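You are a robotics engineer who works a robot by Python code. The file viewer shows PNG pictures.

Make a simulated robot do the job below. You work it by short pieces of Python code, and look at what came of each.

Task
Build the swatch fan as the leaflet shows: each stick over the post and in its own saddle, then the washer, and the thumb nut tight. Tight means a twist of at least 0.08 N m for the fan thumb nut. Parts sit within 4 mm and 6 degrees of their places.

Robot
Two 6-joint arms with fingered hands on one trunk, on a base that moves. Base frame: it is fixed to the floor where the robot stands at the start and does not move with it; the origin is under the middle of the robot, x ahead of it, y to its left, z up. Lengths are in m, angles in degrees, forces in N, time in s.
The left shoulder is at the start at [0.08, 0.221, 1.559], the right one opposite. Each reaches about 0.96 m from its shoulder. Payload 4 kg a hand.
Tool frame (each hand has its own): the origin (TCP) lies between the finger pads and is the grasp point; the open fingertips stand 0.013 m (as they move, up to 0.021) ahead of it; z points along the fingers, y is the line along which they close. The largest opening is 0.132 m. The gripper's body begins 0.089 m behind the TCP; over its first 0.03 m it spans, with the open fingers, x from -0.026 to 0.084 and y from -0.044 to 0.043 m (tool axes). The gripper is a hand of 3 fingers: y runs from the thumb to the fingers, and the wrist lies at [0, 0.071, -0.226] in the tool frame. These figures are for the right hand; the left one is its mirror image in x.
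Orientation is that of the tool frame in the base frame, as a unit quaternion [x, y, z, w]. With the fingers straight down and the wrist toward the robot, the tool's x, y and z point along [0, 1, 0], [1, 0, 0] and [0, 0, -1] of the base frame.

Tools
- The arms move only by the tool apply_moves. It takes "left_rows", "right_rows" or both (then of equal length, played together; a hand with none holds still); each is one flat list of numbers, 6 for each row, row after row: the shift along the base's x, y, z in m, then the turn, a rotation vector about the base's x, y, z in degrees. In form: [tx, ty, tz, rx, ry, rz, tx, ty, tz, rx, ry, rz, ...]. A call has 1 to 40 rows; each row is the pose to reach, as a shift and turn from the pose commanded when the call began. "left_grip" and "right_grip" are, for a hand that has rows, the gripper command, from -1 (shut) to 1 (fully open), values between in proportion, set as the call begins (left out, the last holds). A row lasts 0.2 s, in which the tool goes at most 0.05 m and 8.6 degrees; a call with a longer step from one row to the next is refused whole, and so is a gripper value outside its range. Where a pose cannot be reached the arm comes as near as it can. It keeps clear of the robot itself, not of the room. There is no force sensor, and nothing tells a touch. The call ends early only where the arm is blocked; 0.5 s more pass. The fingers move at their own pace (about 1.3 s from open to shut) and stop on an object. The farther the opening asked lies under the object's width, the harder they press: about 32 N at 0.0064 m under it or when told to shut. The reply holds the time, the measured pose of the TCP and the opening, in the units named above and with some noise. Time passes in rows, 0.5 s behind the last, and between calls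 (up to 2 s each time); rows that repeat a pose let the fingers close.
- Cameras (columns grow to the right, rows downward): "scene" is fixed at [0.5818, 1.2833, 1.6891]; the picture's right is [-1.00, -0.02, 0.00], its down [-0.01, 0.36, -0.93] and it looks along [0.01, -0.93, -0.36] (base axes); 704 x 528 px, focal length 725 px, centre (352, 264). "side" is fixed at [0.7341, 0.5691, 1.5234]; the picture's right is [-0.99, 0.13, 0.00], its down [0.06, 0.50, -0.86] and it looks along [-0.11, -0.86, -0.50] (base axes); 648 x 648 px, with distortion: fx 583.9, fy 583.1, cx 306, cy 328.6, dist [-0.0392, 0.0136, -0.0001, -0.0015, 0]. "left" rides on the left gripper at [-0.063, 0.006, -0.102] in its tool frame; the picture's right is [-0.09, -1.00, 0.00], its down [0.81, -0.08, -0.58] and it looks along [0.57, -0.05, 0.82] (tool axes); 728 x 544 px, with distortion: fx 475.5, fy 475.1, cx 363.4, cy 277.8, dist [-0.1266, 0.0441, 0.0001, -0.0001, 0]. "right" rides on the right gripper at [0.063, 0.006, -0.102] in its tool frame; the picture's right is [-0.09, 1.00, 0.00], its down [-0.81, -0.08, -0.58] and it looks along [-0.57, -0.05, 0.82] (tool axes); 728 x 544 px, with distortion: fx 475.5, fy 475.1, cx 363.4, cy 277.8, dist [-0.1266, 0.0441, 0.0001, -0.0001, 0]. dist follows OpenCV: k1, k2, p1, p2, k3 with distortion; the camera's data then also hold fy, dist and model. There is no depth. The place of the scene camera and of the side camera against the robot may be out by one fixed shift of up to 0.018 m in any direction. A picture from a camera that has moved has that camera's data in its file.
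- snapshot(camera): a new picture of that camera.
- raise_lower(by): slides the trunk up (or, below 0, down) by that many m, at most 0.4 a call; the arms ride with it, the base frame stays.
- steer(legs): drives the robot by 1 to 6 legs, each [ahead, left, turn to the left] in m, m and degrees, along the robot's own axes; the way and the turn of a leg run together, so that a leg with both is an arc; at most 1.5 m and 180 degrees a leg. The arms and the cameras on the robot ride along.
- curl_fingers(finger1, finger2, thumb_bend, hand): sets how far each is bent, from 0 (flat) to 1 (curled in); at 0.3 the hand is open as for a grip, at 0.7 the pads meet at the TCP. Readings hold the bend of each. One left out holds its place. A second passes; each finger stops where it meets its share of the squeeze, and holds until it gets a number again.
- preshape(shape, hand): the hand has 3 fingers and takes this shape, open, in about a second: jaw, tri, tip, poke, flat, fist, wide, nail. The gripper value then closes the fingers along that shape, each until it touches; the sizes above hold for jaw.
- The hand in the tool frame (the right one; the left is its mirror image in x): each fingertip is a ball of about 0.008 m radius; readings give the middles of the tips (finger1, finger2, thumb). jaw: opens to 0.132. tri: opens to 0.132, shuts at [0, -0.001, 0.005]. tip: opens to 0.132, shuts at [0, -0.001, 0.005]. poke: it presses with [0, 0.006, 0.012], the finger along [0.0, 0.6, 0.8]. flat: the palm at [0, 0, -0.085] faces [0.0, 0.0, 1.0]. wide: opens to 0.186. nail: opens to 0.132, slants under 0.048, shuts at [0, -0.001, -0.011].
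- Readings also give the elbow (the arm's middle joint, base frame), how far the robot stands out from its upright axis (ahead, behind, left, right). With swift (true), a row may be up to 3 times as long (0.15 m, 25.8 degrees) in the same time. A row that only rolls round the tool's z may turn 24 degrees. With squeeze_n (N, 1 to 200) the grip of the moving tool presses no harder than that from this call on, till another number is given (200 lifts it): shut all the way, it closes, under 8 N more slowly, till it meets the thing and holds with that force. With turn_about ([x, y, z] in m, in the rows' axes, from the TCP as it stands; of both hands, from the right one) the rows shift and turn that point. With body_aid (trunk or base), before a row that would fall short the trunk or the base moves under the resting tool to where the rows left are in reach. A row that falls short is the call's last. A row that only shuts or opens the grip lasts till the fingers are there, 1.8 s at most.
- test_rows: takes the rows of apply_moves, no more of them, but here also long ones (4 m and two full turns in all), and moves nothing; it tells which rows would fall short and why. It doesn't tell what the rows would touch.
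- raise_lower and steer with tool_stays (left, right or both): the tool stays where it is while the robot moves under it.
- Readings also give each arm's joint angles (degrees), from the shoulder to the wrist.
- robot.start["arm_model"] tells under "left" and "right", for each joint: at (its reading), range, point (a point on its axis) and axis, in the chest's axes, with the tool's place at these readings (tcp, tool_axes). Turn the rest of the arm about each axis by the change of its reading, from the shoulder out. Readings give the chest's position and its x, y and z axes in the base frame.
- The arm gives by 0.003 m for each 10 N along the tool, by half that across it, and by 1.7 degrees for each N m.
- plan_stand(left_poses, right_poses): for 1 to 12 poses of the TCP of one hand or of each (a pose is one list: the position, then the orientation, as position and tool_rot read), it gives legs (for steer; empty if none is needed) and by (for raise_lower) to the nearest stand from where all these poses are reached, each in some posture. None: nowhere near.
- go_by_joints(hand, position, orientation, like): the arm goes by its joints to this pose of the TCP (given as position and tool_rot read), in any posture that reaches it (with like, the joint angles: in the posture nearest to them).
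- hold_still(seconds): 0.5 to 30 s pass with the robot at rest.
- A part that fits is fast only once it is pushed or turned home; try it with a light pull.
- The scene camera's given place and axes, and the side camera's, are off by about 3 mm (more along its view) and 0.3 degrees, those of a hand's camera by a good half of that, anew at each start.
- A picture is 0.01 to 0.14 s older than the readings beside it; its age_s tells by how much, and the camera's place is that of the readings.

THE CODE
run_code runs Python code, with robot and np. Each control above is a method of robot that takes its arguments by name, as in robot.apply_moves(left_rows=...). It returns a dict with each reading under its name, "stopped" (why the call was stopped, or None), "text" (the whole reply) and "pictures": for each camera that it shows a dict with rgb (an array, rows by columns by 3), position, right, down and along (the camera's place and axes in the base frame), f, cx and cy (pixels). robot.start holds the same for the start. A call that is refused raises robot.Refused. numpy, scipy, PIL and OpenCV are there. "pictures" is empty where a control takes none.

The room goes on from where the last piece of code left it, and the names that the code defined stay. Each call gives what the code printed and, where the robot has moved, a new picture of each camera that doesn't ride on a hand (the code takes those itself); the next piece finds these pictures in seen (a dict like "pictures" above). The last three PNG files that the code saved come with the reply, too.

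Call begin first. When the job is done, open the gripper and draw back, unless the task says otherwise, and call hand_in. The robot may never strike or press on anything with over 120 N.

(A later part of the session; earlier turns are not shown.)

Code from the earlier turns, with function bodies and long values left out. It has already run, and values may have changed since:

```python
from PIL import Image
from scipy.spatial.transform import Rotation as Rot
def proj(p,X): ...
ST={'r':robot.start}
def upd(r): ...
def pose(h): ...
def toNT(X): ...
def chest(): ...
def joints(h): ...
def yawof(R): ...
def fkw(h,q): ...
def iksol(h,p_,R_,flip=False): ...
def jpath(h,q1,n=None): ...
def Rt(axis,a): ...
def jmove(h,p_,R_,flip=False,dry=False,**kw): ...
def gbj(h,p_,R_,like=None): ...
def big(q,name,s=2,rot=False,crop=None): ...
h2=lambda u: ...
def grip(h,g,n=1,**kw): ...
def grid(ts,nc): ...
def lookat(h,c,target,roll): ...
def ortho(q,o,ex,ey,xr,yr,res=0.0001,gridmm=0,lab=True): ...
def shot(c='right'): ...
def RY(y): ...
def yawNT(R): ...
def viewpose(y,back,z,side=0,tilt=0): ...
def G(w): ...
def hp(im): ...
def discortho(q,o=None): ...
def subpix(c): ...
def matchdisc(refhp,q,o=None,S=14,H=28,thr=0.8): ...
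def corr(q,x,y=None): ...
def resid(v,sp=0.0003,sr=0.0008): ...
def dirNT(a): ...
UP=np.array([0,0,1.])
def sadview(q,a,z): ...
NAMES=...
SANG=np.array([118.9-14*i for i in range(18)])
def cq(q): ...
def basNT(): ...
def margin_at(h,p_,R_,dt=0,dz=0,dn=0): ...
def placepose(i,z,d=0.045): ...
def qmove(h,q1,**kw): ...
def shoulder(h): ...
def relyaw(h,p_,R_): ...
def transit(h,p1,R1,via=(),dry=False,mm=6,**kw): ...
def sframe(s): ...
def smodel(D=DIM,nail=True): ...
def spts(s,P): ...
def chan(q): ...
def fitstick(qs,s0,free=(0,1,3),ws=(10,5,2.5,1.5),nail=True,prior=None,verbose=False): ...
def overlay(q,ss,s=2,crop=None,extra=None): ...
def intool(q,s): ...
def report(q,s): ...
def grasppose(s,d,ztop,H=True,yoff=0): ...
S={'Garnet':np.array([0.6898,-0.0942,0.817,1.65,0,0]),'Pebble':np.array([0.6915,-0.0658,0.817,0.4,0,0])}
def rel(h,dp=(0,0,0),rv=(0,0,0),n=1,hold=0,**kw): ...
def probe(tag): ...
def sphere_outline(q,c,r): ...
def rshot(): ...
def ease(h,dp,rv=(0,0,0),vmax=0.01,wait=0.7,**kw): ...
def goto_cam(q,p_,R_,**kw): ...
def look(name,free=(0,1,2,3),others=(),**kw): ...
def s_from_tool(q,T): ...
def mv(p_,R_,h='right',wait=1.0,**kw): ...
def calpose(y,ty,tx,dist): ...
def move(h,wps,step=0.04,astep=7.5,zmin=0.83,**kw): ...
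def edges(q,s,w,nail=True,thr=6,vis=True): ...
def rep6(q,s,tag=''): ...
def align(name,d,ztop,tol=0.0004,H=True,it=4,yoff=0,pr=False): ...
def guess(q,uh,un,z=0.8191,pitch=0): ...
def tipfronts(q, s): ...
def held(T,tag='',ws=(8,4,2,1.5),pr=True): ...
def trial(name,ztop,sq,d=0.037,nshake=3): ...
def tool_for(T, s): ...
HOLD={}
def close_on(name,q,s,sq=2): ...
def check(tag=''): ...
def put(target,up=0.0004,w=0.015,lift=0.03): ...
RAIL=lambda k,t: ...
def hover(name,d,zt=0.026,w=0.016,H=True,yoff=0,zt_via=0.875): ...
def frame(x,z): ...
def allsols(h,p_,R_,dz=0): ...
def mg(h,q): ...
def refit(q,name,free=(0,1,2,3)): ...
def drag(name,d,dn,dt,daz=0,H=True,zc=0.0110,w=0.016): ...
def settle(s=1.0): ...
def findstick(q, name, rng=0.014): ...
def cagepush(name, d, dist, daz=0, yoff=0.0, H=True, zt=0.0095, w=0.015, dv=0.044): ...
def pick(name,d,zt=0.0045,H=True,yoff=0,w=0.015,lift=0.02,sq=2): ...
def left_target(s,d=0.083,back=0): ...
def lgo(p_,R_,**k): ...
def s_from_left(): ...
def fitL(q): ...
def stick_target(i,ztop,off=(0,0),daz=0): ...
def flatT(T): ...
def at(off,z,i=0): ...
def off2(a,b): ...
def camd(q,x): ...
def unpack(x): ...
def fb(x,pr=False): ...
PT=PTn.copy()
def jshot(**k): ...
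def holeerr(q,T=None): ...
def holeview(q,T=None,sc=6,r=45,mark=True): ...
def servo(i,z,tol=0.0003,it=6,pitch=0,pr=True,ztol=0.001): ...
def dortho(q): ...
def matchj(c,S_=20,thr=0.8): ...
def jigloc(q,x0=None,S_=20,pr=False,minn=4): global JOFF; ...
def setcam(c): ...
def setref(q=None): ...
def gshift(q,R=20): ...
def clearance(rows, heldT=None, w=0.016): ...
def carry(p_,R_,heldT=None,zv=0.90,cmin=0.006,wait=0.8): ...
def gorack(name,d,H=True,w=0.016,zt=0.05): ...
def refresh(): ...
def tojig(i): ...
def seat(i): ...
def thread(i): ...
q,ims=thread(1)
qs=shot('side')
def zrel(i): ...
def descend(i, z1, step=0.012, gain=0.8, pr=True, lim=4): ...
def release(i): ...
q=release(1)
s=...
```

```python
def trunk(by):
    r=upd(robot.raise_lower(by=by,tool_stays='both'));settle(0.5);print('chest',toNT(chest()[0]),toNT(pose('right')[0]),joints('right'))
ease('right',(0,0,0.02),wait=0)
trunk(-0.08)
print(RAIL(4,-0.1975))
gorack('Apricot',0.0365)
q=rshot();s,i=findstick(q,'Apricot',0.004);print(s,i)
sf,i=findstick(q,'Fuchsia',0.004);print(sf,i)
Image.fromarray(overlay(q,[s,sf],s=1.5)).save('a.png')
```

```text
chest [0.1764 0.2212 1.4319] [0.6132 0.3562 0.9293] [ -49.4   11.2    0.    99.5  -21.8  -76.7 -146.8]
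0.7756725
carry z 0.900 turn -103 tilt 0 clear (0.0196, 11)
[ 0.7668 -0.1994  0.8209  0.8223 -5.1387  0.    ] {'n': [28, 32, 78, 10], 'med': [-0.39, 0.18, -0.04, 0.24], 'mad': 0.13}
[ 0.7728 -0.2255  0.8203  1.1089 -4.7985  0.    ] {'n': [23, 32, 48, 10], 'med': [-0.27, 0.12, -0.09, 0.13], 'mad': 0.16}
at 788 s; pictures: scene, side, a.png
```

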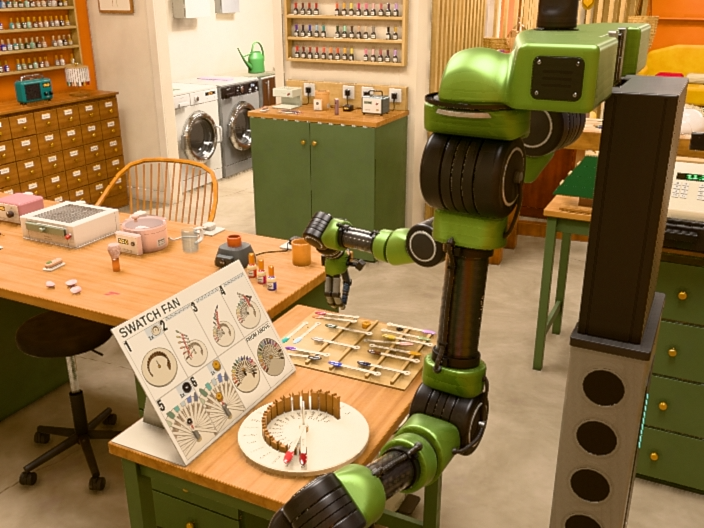

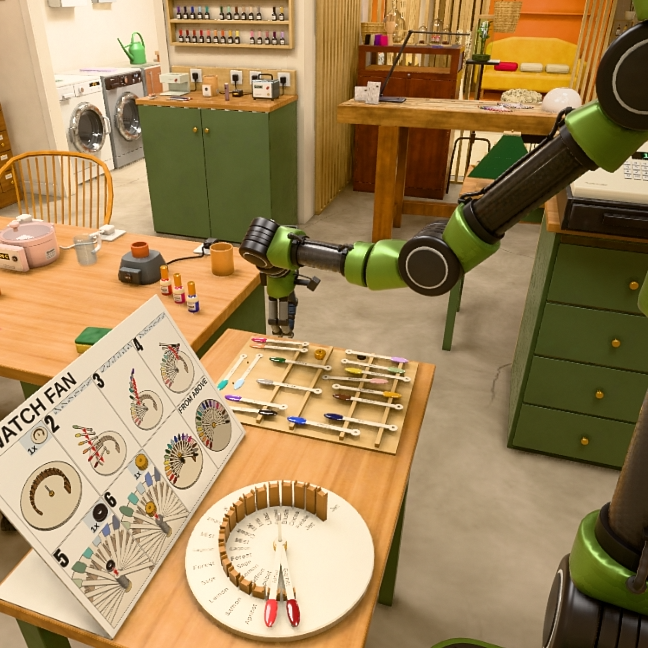

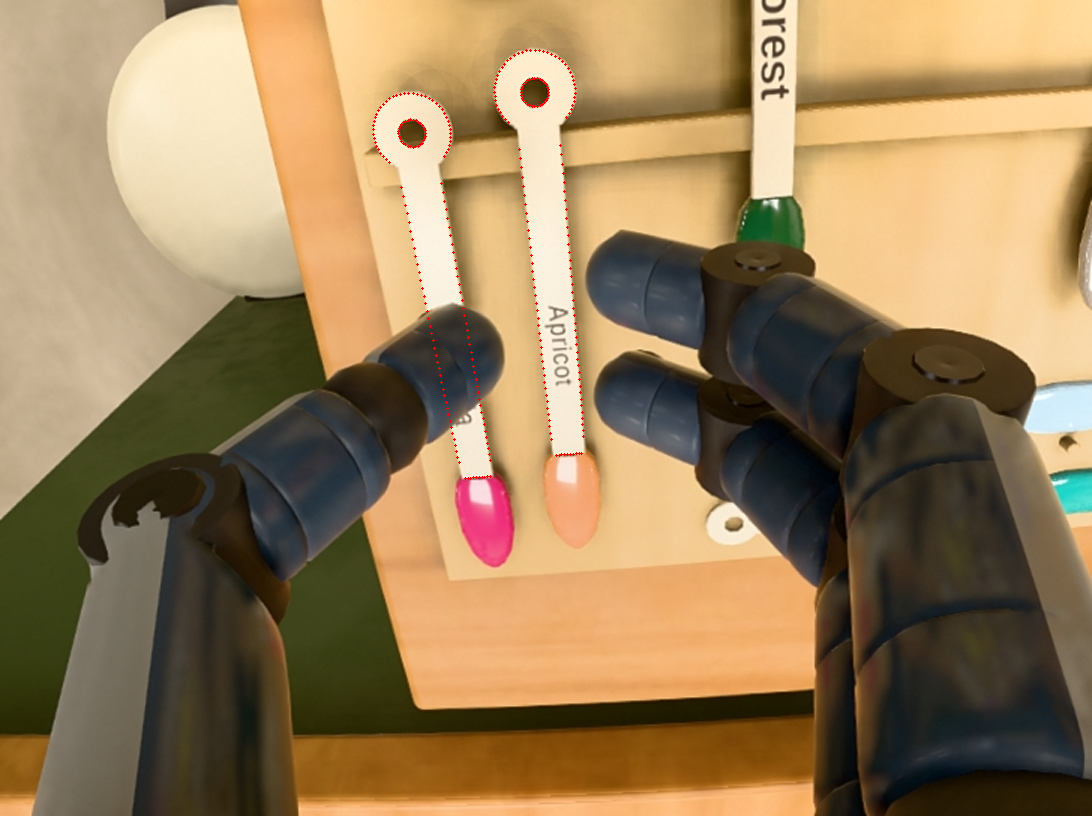

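```python
def approach(name,d,zt=0.0045,H=True,yoff=0,w=0.015):
    hover(name,d,zt=0.026,H=H,w=w,yoff=yoff);q=rshot();s,i=refit(q,name)
    goto_cam(q,*grasppose(s,d,0.0175,H,yoff));q=rshot();s,i=refit(q,name);report(q,s)
    goto_cam(q,*grasppose(s,d,zt+0.001,H,yoff))
    q,s=align(name,d,zt,tol=0.0007,H=H,yoff=yoff,it=1);print('aligned',s[:5],end=' ');report(q,s)
    return q,s
q,s=approach('Apricot',0.0365,0.0063,yoff=-0.002)
print(ST['r']['right_gripper_width'],np.array(ST['r']['right_fingertips']).ravel()*1000)
sf,i=fitstick(q,S['Fuchsia'],ws=(6,3,1.5));print(sf,i)
Image.fromarray(overlay(q,[s,S['Fuchsia']],s=1.5)).save('a.png')
```

```text
hole in tool mm [36.5 -2.2 18.7] mid y,z [-1.98 18.55] yaw 0.41 pitch 0.29
aligned [ 0.7665 -0.1982  0.8203  0.9864 -5.1387] hole in tool mm [36.5 -1.7  6.3] mid y,z [-1.77  6.33] yaw -0.12 pitch 0.02
0.0154 [ 11.8  15.6   5.  -11.9  14.6   4.5   0.7 -16.9   3.4]
[ 0.7726 -0.227   0.8203  2.3832 -4.7985  0.    ] {'n': [22, 32, 48, 10], 'med': [-0.01, 0.31, 0.14, 1.31], 'mad': 0.23}
at 794 s; pictures: scene, side, a.png
```

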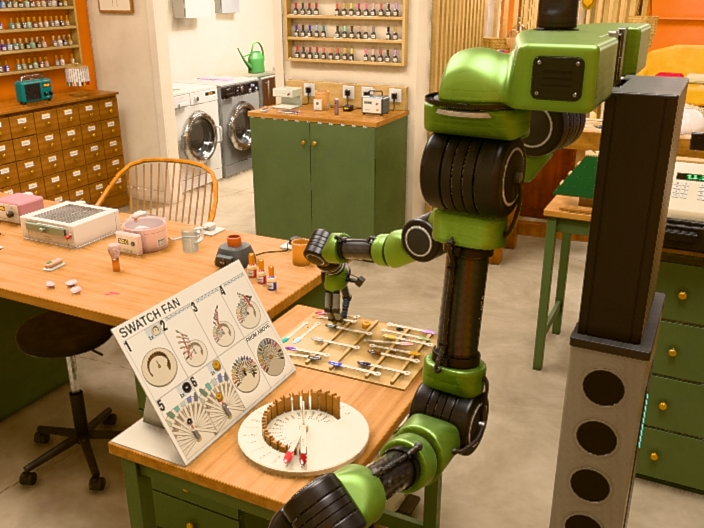

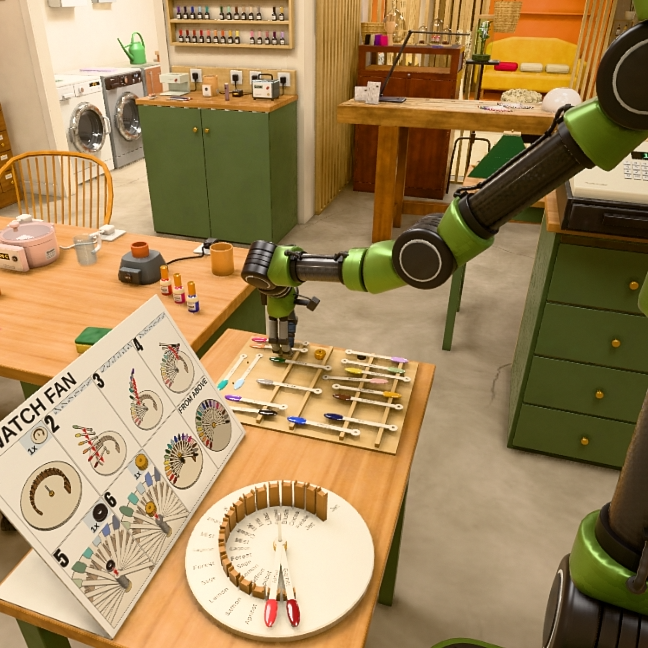

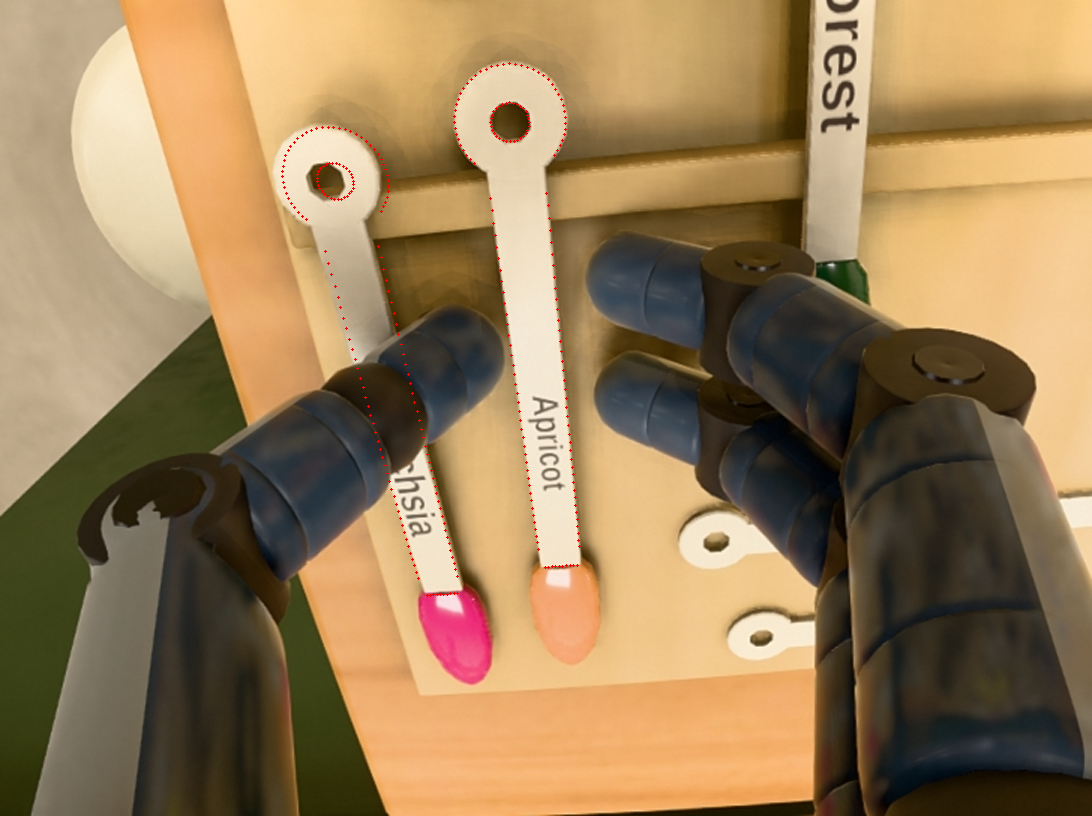

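```python
S['Fuchsia']=sf
def take(name,q,s,lift=0.02):
    HOLD['z']=s[2];q,s=close_on(name,q,s,2)
    ease('right',(0,0,0.004),wait=0.3)
    ease('right',(0,0,lift-0.004));q,s=check('lifted');return q,s
q,s=take('Apricot',q,s)
q,s4=refresh();report(q,s4)
Image.fromarray(overlay(q,[s],s=1.5)).save('a.png')
```

```text
closed mad0.16 t 795.9 w 0.0065 hole [36.6  0.5  5. ] mid [0.8 5.5] yaw 0.5 pitch -0.8 roll 0.7 [ 12.6  12.3 -11.8]
hole in tool mm [36.3  0.4  6.5] mid y,z [0.75 6.46] yaw 0.58 pitch 0.02
lifted mad0.17 t 799.9 w 0.0063 hole [36.7  0.6  4.9] mid [0.9 5.5] yaw 0.5 pitch -0.9 roll -0.4 [ 12.6  12.3 -11.5]
hole in tool mm [36.4  0.5  6.7] mid y,z [0.8  6.68] yaw 0.52 pitch 0.02
at 800 s; pictures: scene, side, a.png
```

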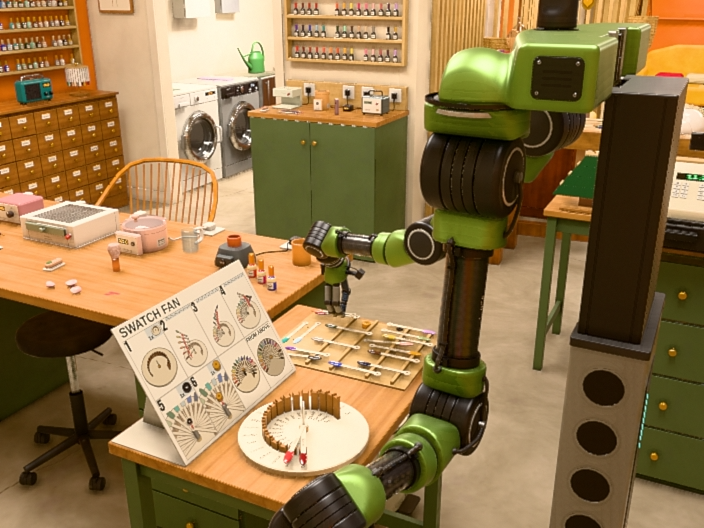

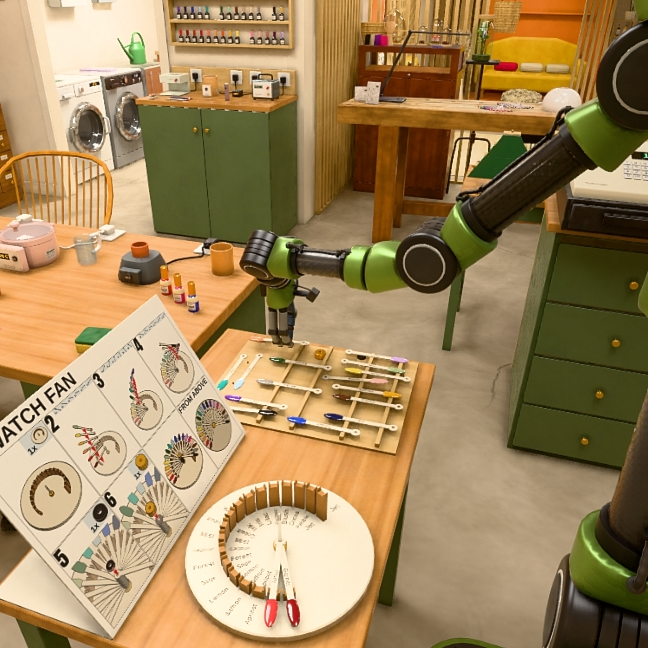

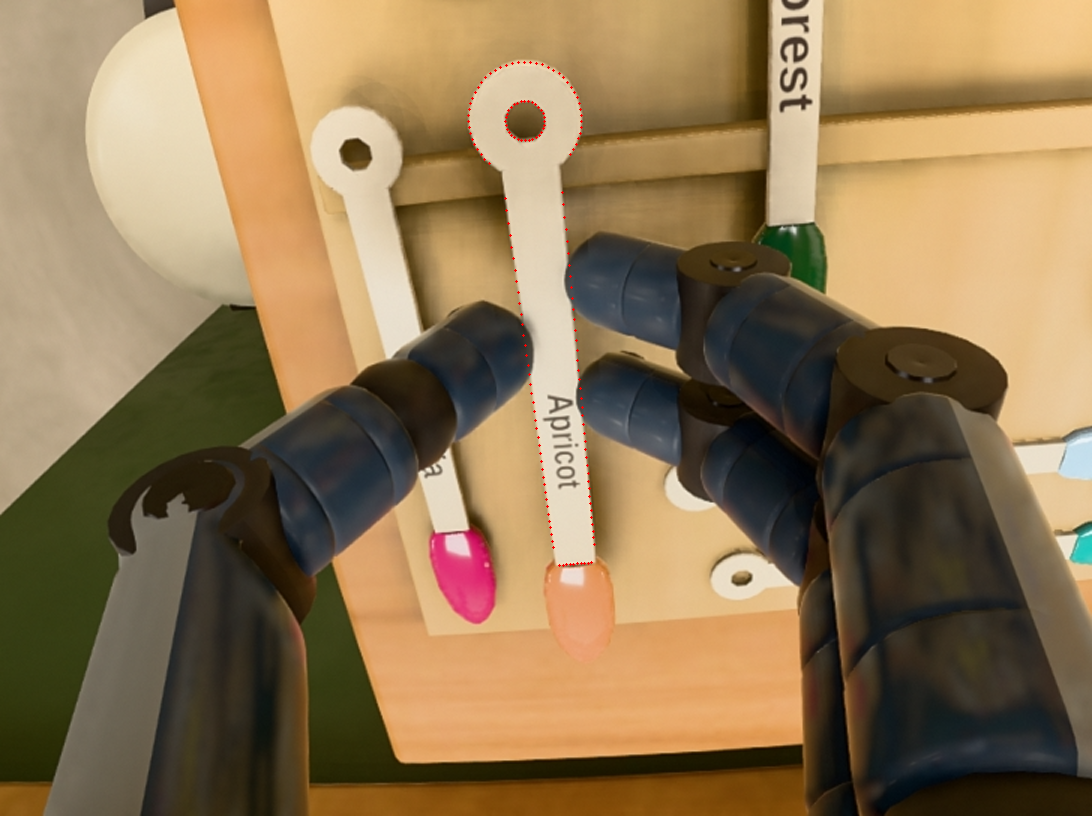

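```python
q=tojig(2)
q,ims=thread(2)
Image.fromarray(np.hstack(ims[:4])).save('a.png');big(q,'b.png',1.5)
```

```text
carry z 0.910 turn 89 tilt 0 clear (0.0068, 11)
grip shift [ 0.07 -0.83  0.89]
   err mm [-1.67  0.14] z 0.9023 daz 0.1 pitch 0.6 n 23
   err mm [-0.02 -0.51] z 0.8920 daz 0.1 pitch 0.0 n 23
   err mm [ 0.   -0.48] z 0.8920 daz 0.1 pitch 0.0 n 23
   err mm [0.08 0.94] z 0.8912 daz 0.0 pitch 0.0 n 23
   err mm [0.1  0.02] z 0.8915 daz 0.0 pitch -0.0 n 22
   z 0.8807 (-0.3) err [-0.16  0.15] daz 0.1 shift [ 0.1 -0.9  0.9] n 21
   z 0.8710 (0.1) err [ 0.02 -0.16] daz 0.0 shift [ 0.1 -1.1  0.9] n 18
   z 0.8615 (0.3) err [0.4  0.24] daz 0.0 shift [ 5.5 -7.9  0.4] n 16
Traceback (most recent call last):
  File "code116", line 2, in <module>
    q,ims=thread(2)
          ~~~~~~^^^
  File "code108", line 5, in thread
    q,ims2=descend(i,zrel(i),step=0.012,lim=6)
           ~~~~~~~^^^^^^^^^^^^^^^^^^^^^^^^^^^^
  File "code111", line 10, in descend
    if np.abs(g[:2]).max()>lim: big(q,'err.png',1.5);raise RuntimeError('stick moved in grip')
                                                     ^^^^^^^^^^^^^^^^^^^^^^^^^^^^^^^^^^^^^^^^^
RuntimeError: stick moved in grip
at 817 s; pictures: scene, side, err.png
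```

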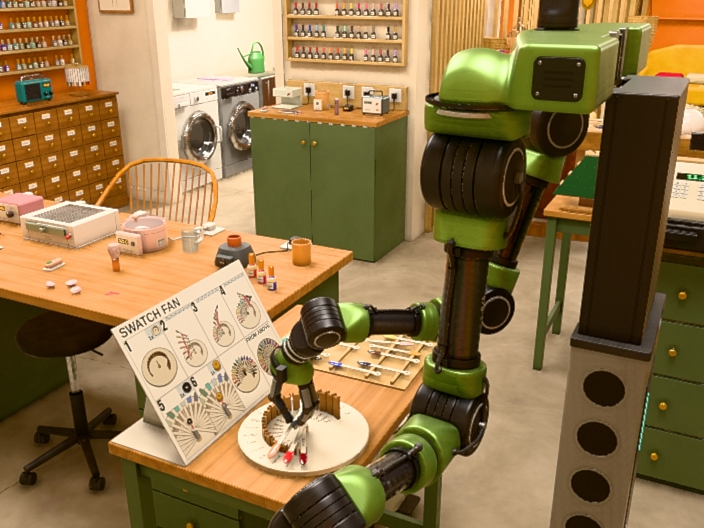

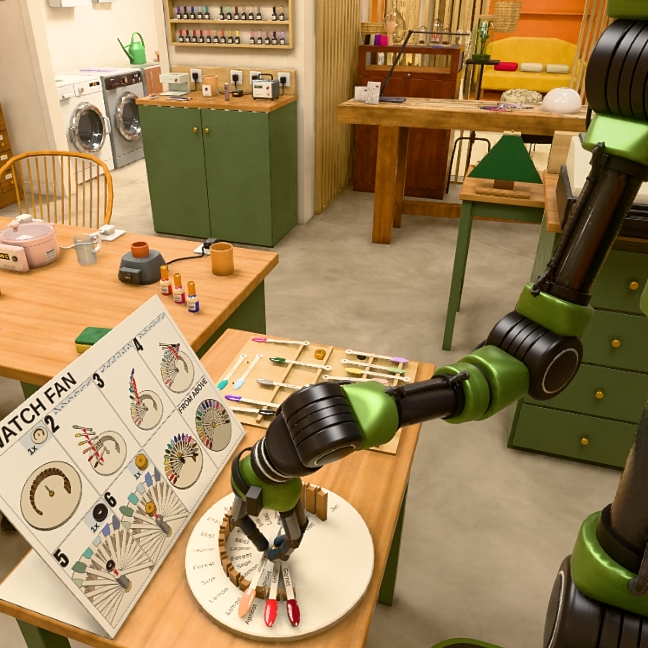

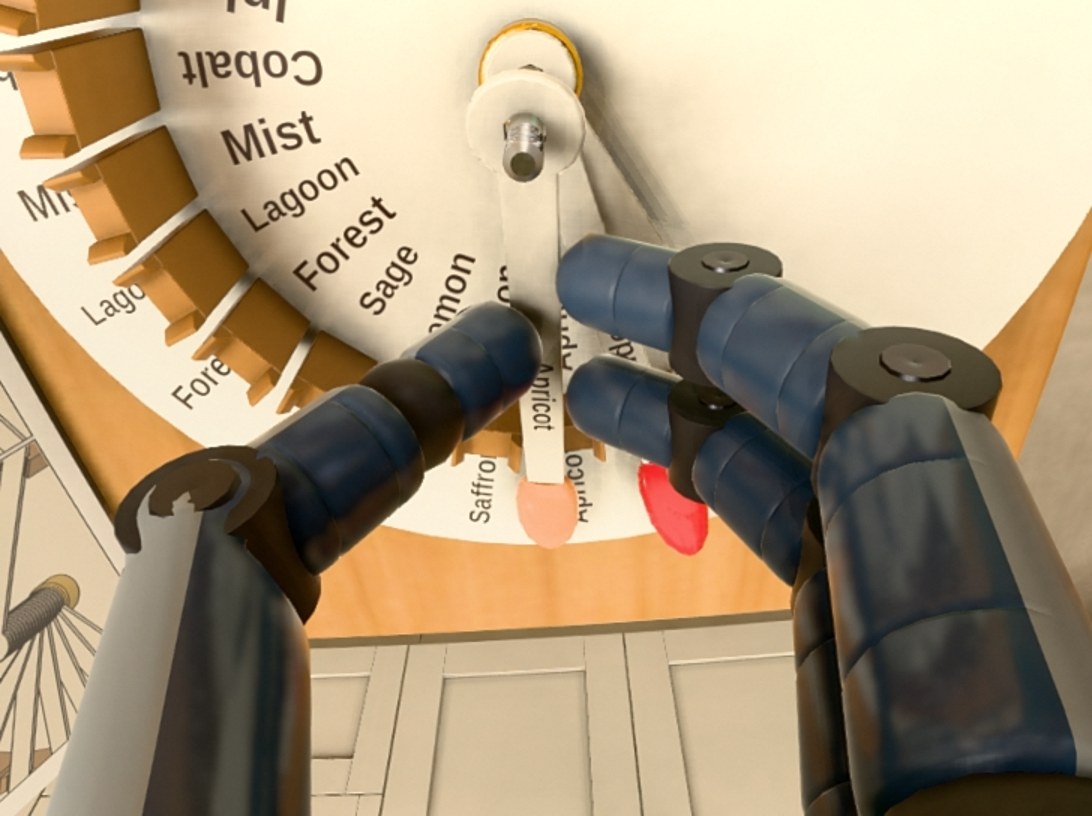

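```python
q=jshot(pr=True)
print(ST['r']['right_gripper_width'],np.array(ST['r']['right_fingertips']).ravel()*1000,toNT(q['tp']))
big(q,'a.png',s=3,crop=(250,20,480,380))
qs=shot('side');big(qs,'b.png',s=7,crop=(210,490,340,640))
qs=shot('scene');big(qs,'c.png',s=8,crop=(245,385,345,480))
# eye centre on the post axis, nail base at 92.6 mm
ue=np.array([525,128])/1.5;un=np.array([545,482])/1.5
from scipy.optimize import least_squares
def f(x):
    s=np.r_[toNT(PT)[:2],x[0],x[1],x[2],0];return np.r_[proj(q,spts(s,np.array([[0,0.]])))[0]-ue,proj(q,spts(s,np.array([[0.0926,0.]])))[0]-un]
so=least_squares(f,[0.865,88,-15]);print(so.x,so.fun)
```

```text
jig n 17 e 0.05 [-1.2 -1.   0.9] [ 0.07  0.03 -0.06]
0.0048 [ 12.1   9.5   4.8 -12.3   9.4   5.    0.2  -9.6   4.2] [0.626  0.3464 0.8682]
[  0.8684  86.8986 -18.1414] [-0.3503 -0.0312 -0.     -0.    ]
at 817 s; pictures: a.png, b.png, c.png
```

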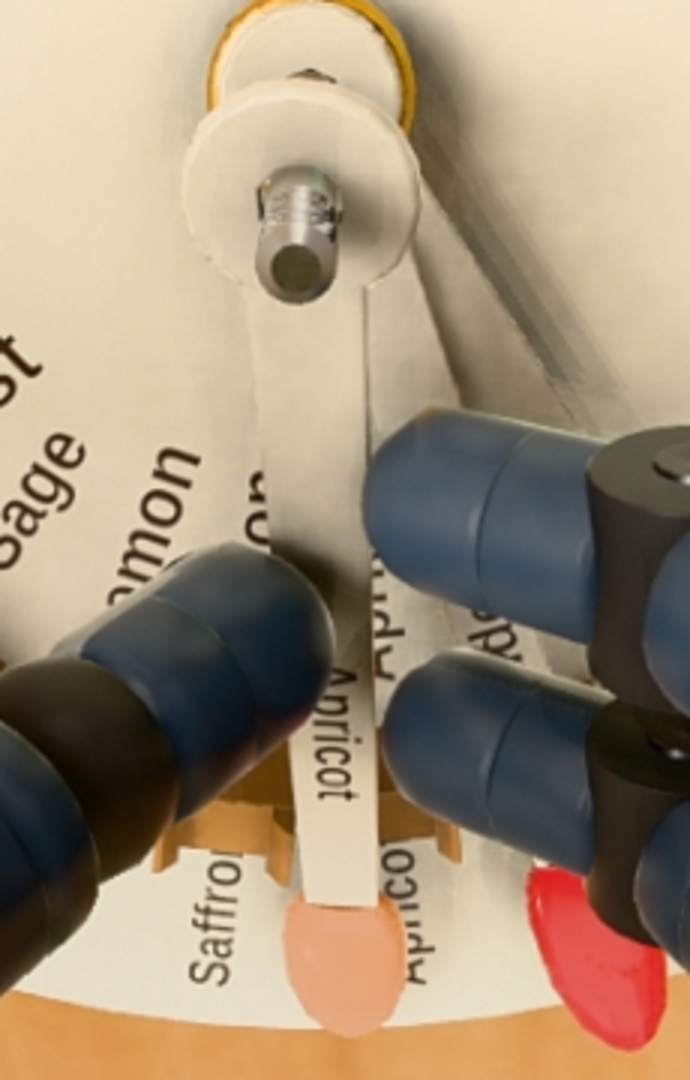

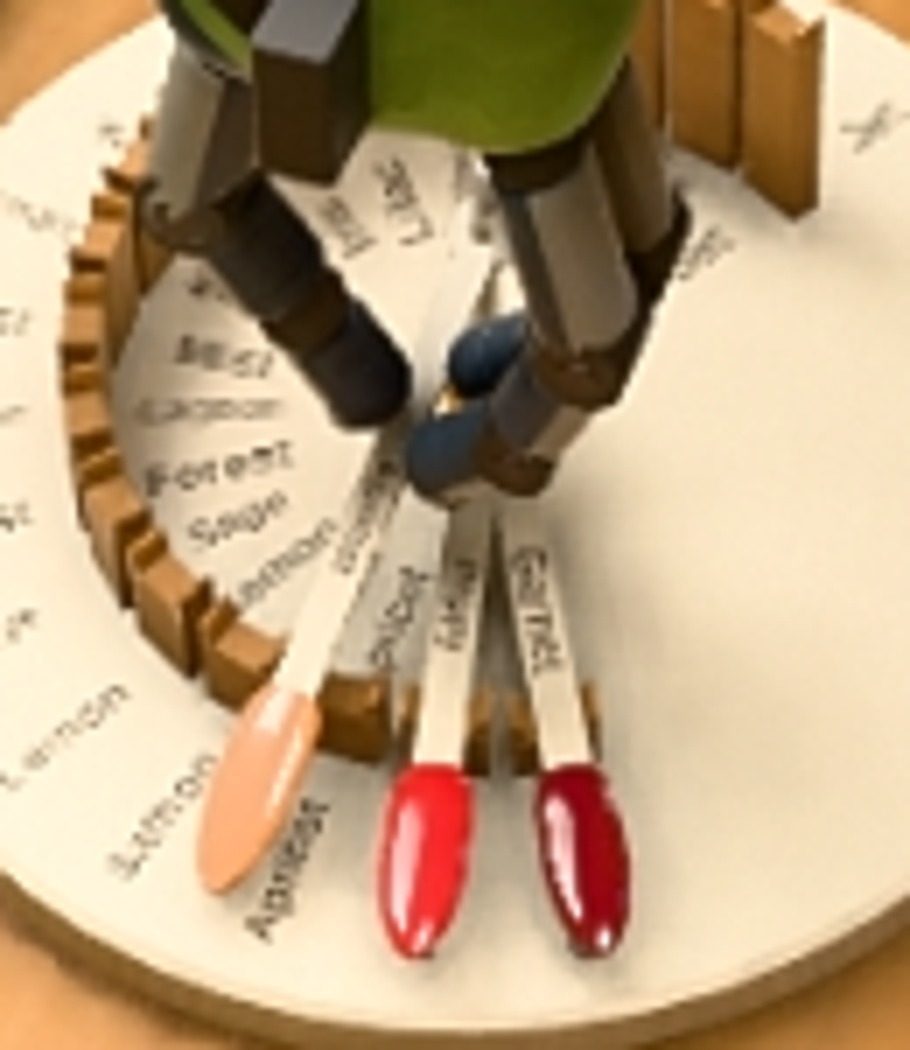

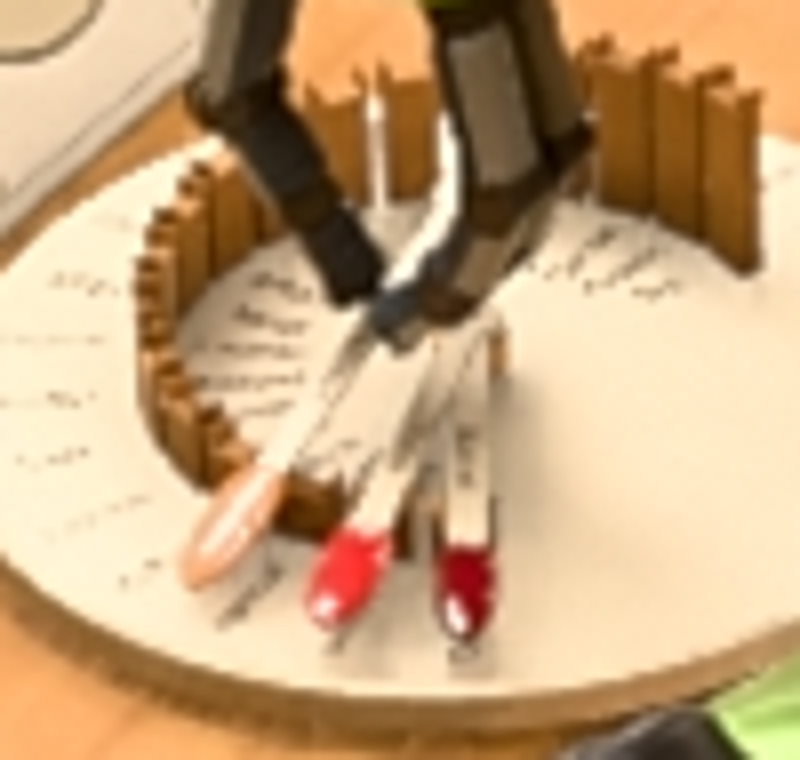

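```python
grip('right',G(0.018),n=4);settle(1.0)
q=jshot(pr=True)
big(q,'a.png',s=3,crop=(250,20,480,380))
qs=shot('side');big(qs,'b.png',s=7,crop=(210,490,340,640))
```

```text
jig n 18 e 0.05 [-1.2 -0.8  0.9] [ 0.04  0.02 -0.06]
at 820 s; pictures: scene, side, a.png, b.png
```

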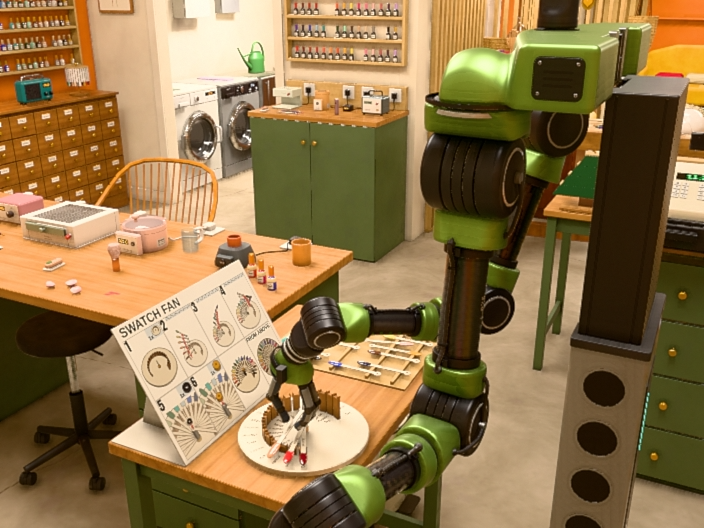

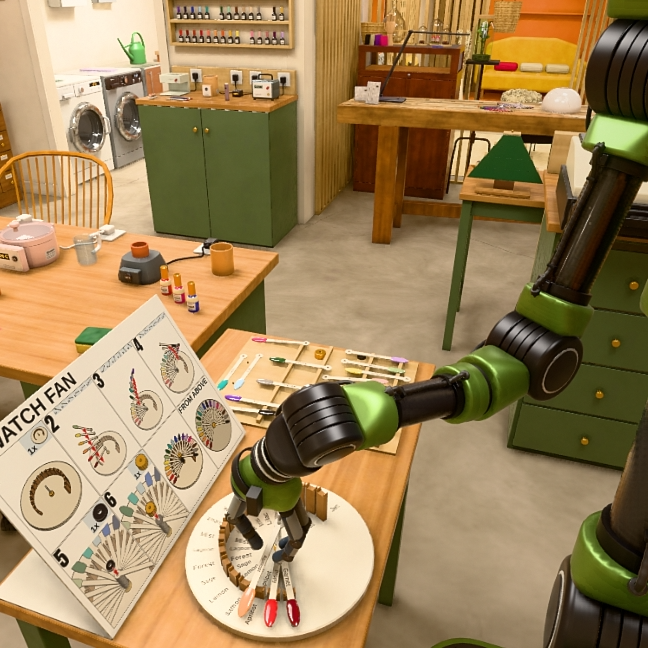

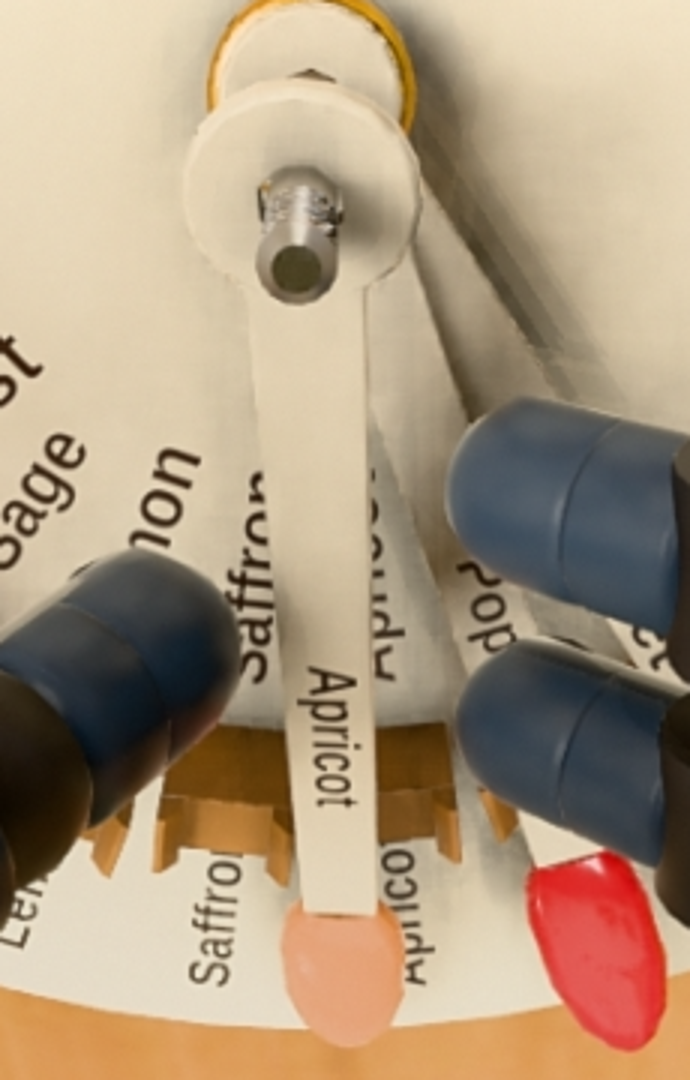

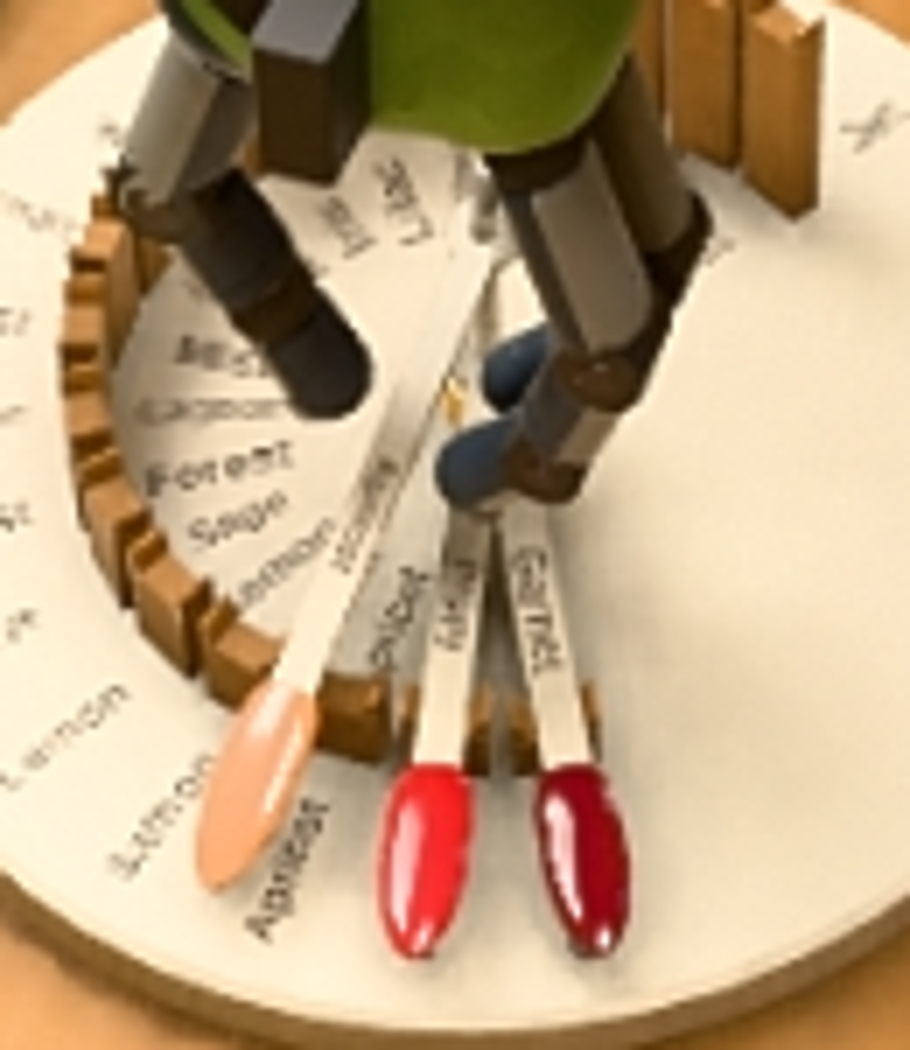

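```python
def onpost(q,ue,un,x0=(0.865,88,-15)):
    def f(x):
        s=np.r_[toNT(PT)[:2],x[0],x[1],x[2],0];return np.r_[proj(q,spts(s,np.array([[0,0.]])))[0]-ue,proj(q,spts(s,np.array([[0.0926,0.]])))[0]-un]
    so=least_squares(f,x0);return np.r_[toNT(PT)[:2],so.x,0],so.fun
qA=q;unA=np.array([250+341/3-0.33,20+914/3-0.33]);ueA=np.array([250+302/3-0.33,20+197/3-0.33])
sA,r_=onpost(q,ueA,unA);print(sA,r_)
p_,R_=grasppose(sA,0.042,0.016);print(toNT(p_),margin_at('right',p_,R_))
ease('right',(0,0,0.005),wait=0.4)
goto_cam(jshot(),p_,R_)
q=jshot(pr=True);report(q,sA)
Image.fromarray(overlay(q,[sA],s=3,crop=(250,0,480,400))).save('a.png')
```

```text
[  0.6256   0.3096   0.8684  86.8888 -17.3723   0.    ] [-0.6651 -0.0601 -0.     -0.    ]
[0.628  0.3544 0.8711] (np.float64(31.04819928196872), array([ -54.0861,   22.8145,    0.    ,   71.2895,  -41.7148,  -83.9518, -128.4754]))
jig n 21 e 0.06 [-0.9  0.1  2.2] [ 0.01  0.08 -0.05]
hole in tool mm [42.2 -0.3 16.7] mid y,z [-0.27 16.68] yaw 0.07 pitch 0.08
at 823 s; pictures: scene, side, a.png
```

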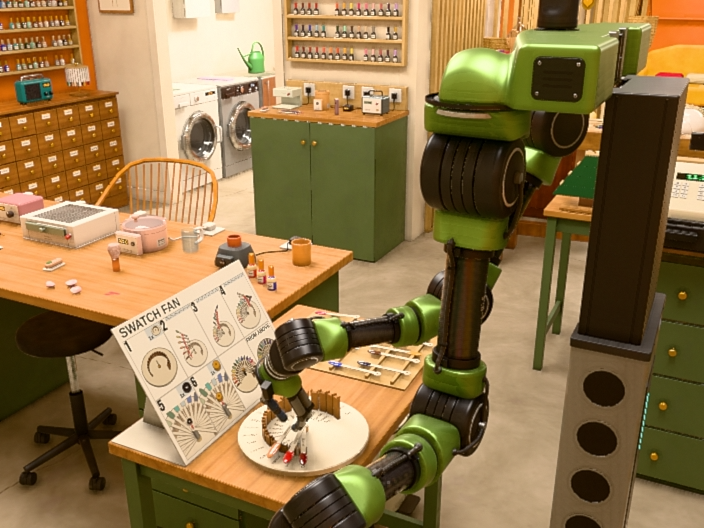

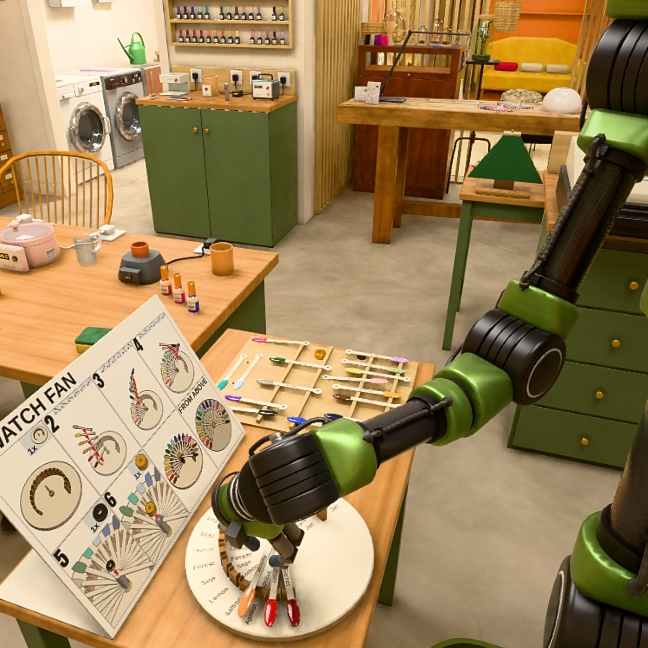

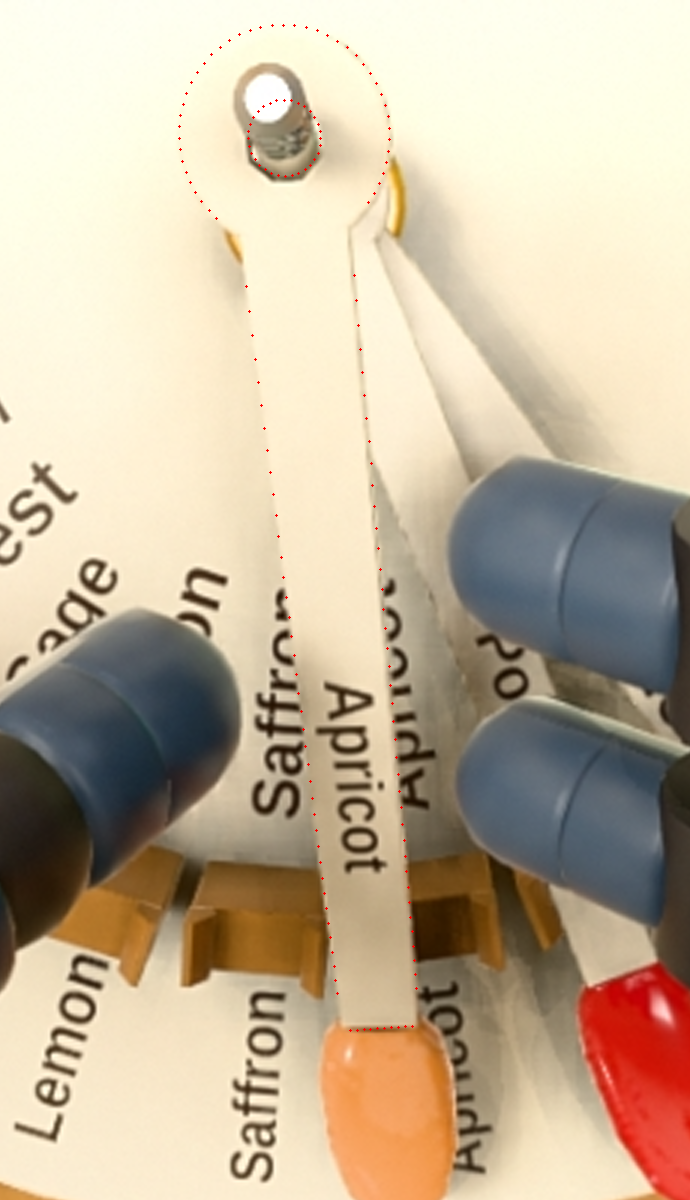

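```python
grip('right',G(0.015),n=2)
p_,R_=grasppose(sA,0.042,0.0036)
goto_cam(jshot(),p_,R_)
q=jshot();report(q,sA)
e=q['TR'].T@(p_-q['tp'])
if np.abs(e).max()>0.0007: goto_cam(q,p_,R_);q=jshot();report(q,sA)
im1=overlay(q,[sA],s=2.5,crop=(250,0,480,430))
grip('right',-1,squeeze_n=2);settle(1.0)
q=jshot();report(q,sA);print(ST['r']['right_gripper_width'],np.array(ST['r']['right_fingertips']).ravel()*1000)
Image.fromarray(np.hstack([im1,overlay(q,[sA],s=2.5,crop=(250,0,480,430))])).save('a.png')
```

```text
hole in tool mm [41.4  0.5  3.7] mid y,z [0.45 3.48] yaw -0.08 pitch 0.35
hole in tool mm [41.4  0.4  3.7] mid y,z [0.38 3.46] yaw -0.06 pitch 0.33
0.0052 [ 11.9   9.7   5.8 -11.8  10.4   5.8   0.1 -12.8   3.9]
at 828 s; pictures: scene, side, a.png
```

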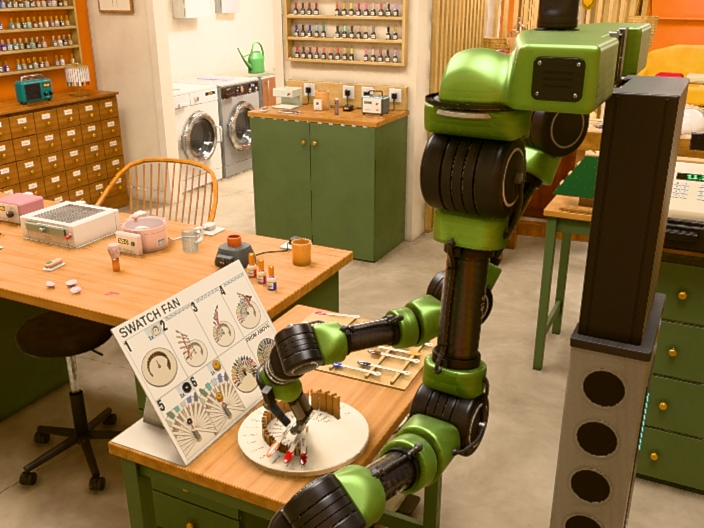

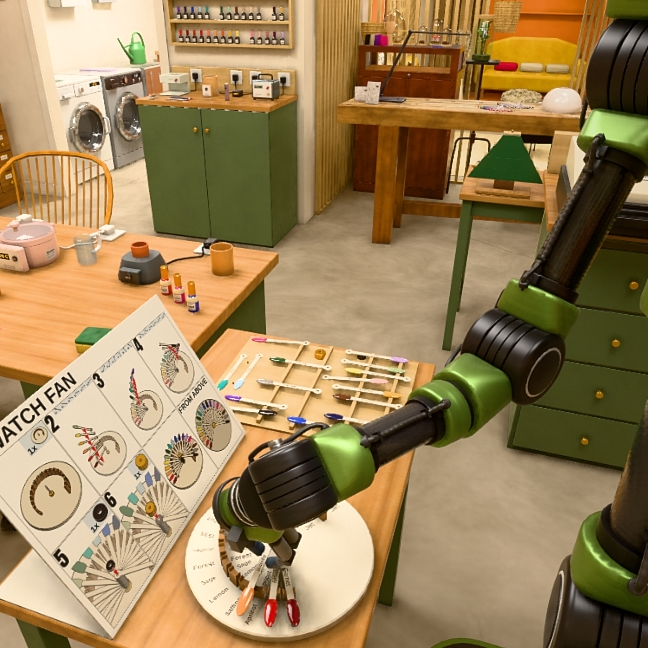

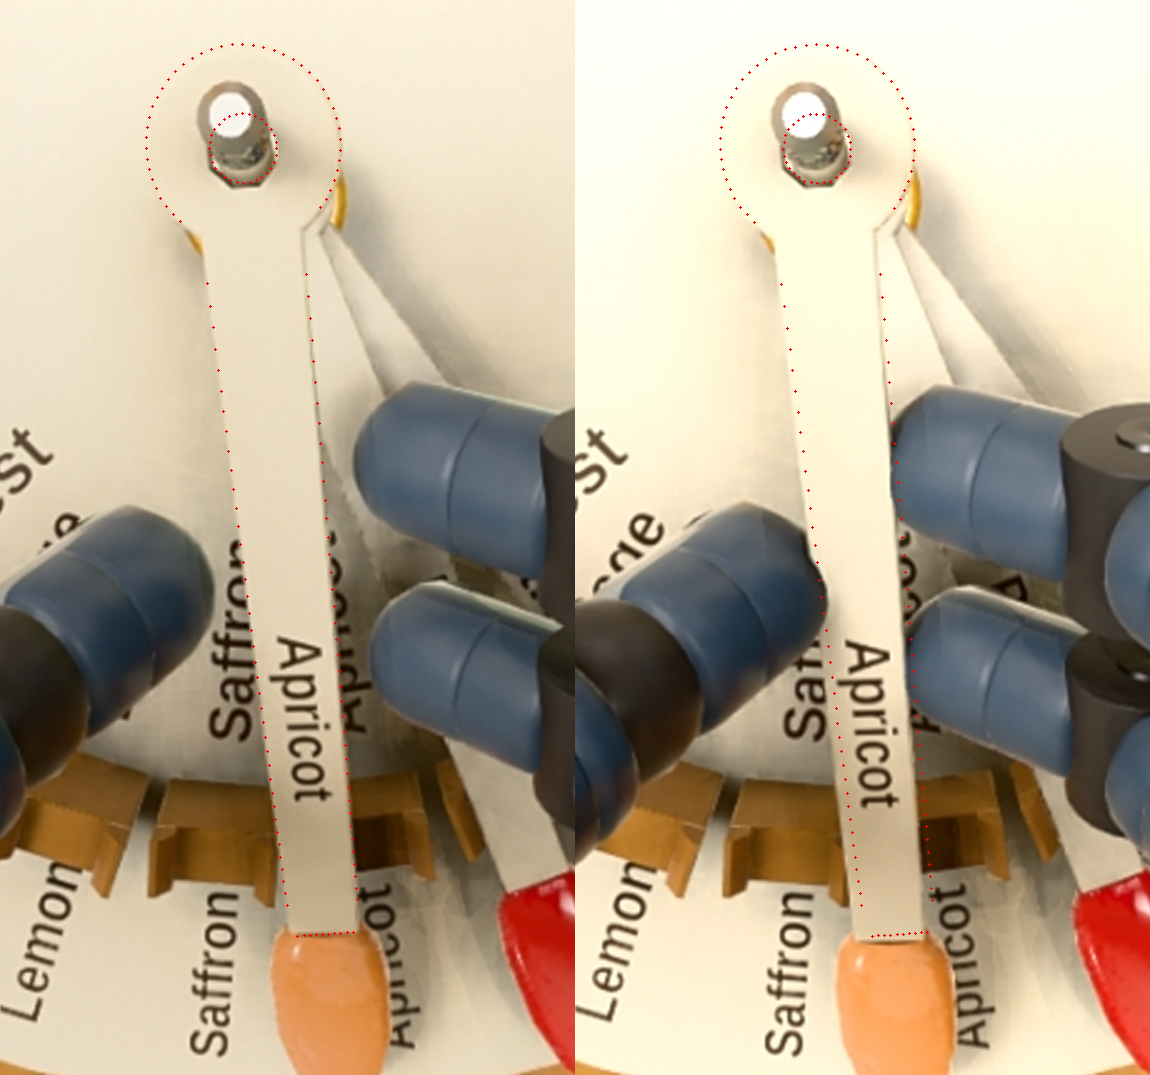

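```python
sB,r_=onpost(q,proj(q,sframe(sA)[0])[0],np.array([375.3,375.7]));print(sB,r_)
o,ex_,ez_=intool(q,sB);o=o+np.array([-0.0002,0,0])
HOLD.clear();HOLD.update(name='Apricot',T=(o,ex_,ez_));report(q,sB);setref(q)
def rot_about(pt_tool,rv,dp=(0,0,0),n=8,wait=0.6):
    # turn the tool about a point that rides with it
    q=rshot();c=q['TR']@pt_tool;ss=0.5-0.5*np.cos(np.pi*np.arange(1,n+1)/n)
    rows=[]
    for s_ in ss:
        Rr=Rot.from_rotvec(np.radians(rv)*s_);rows+=list(c-Rr.apply(c)+np.array(dp)*s_)+list(np.array(rv)*s_)
    upd(robot.apply_moves(right_rows=[float(x) for x in rows]));settle(wait)
for k in range(3):
    q=jshot();e,s=holeerr(q);t=s.copy();f_=1/(3-k);t[3]+=(SANG[2]-s[3])*f_;t[4]*=1-f_;t[5]*=1-f_
    p_,R_=tool_for(HOLD['T'],t);rv=np.degrees((R_*Rot.from_matrix(q['TR']).inv()).as_rotvec())
    rot_about(HOLD['T'][0]-HOLD['T'][2]*0.0012,rv,dp=q['TR']@np.r_[e,0]*0.8*[1,1,0])
    q=jshot();e,s=holeerr(q);print(s,e*1000,gshift(q))
Image.fromarray(overlay(q,[s],s=2.5,crop=(250,0,480,430))).save('a.png')
```

```text
[  0.6256   0.3096   0.8684  86.007  -16.7757   0.    ] [ 0.  0.  0. -0.]
hole in tool mm [41.4  0.4  3.7] mid y,z [-0.23  3.03] yaw -0.9 pitch 0.93
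[  0.6251   0.3095   0.868   87.4421 -11.0105   0.015 ] [-0.3323 -0.4728] [ 1.3495 -0.3299  0.8491]
[ 0.6259  0.3096  0.8682 89.2058 -5.7323 -0.1971] [-0.1621  0.2767] [ 0.2802 -0.3663  0.7928]
[ 0.6255  0.31    0.8681 90.7584  0.2337 -0.1703] [ 0.3644 -0.0954] [ 0.8736 -0.8942  0.8235]
at 836 s; pictures: scene, side, a.png
```

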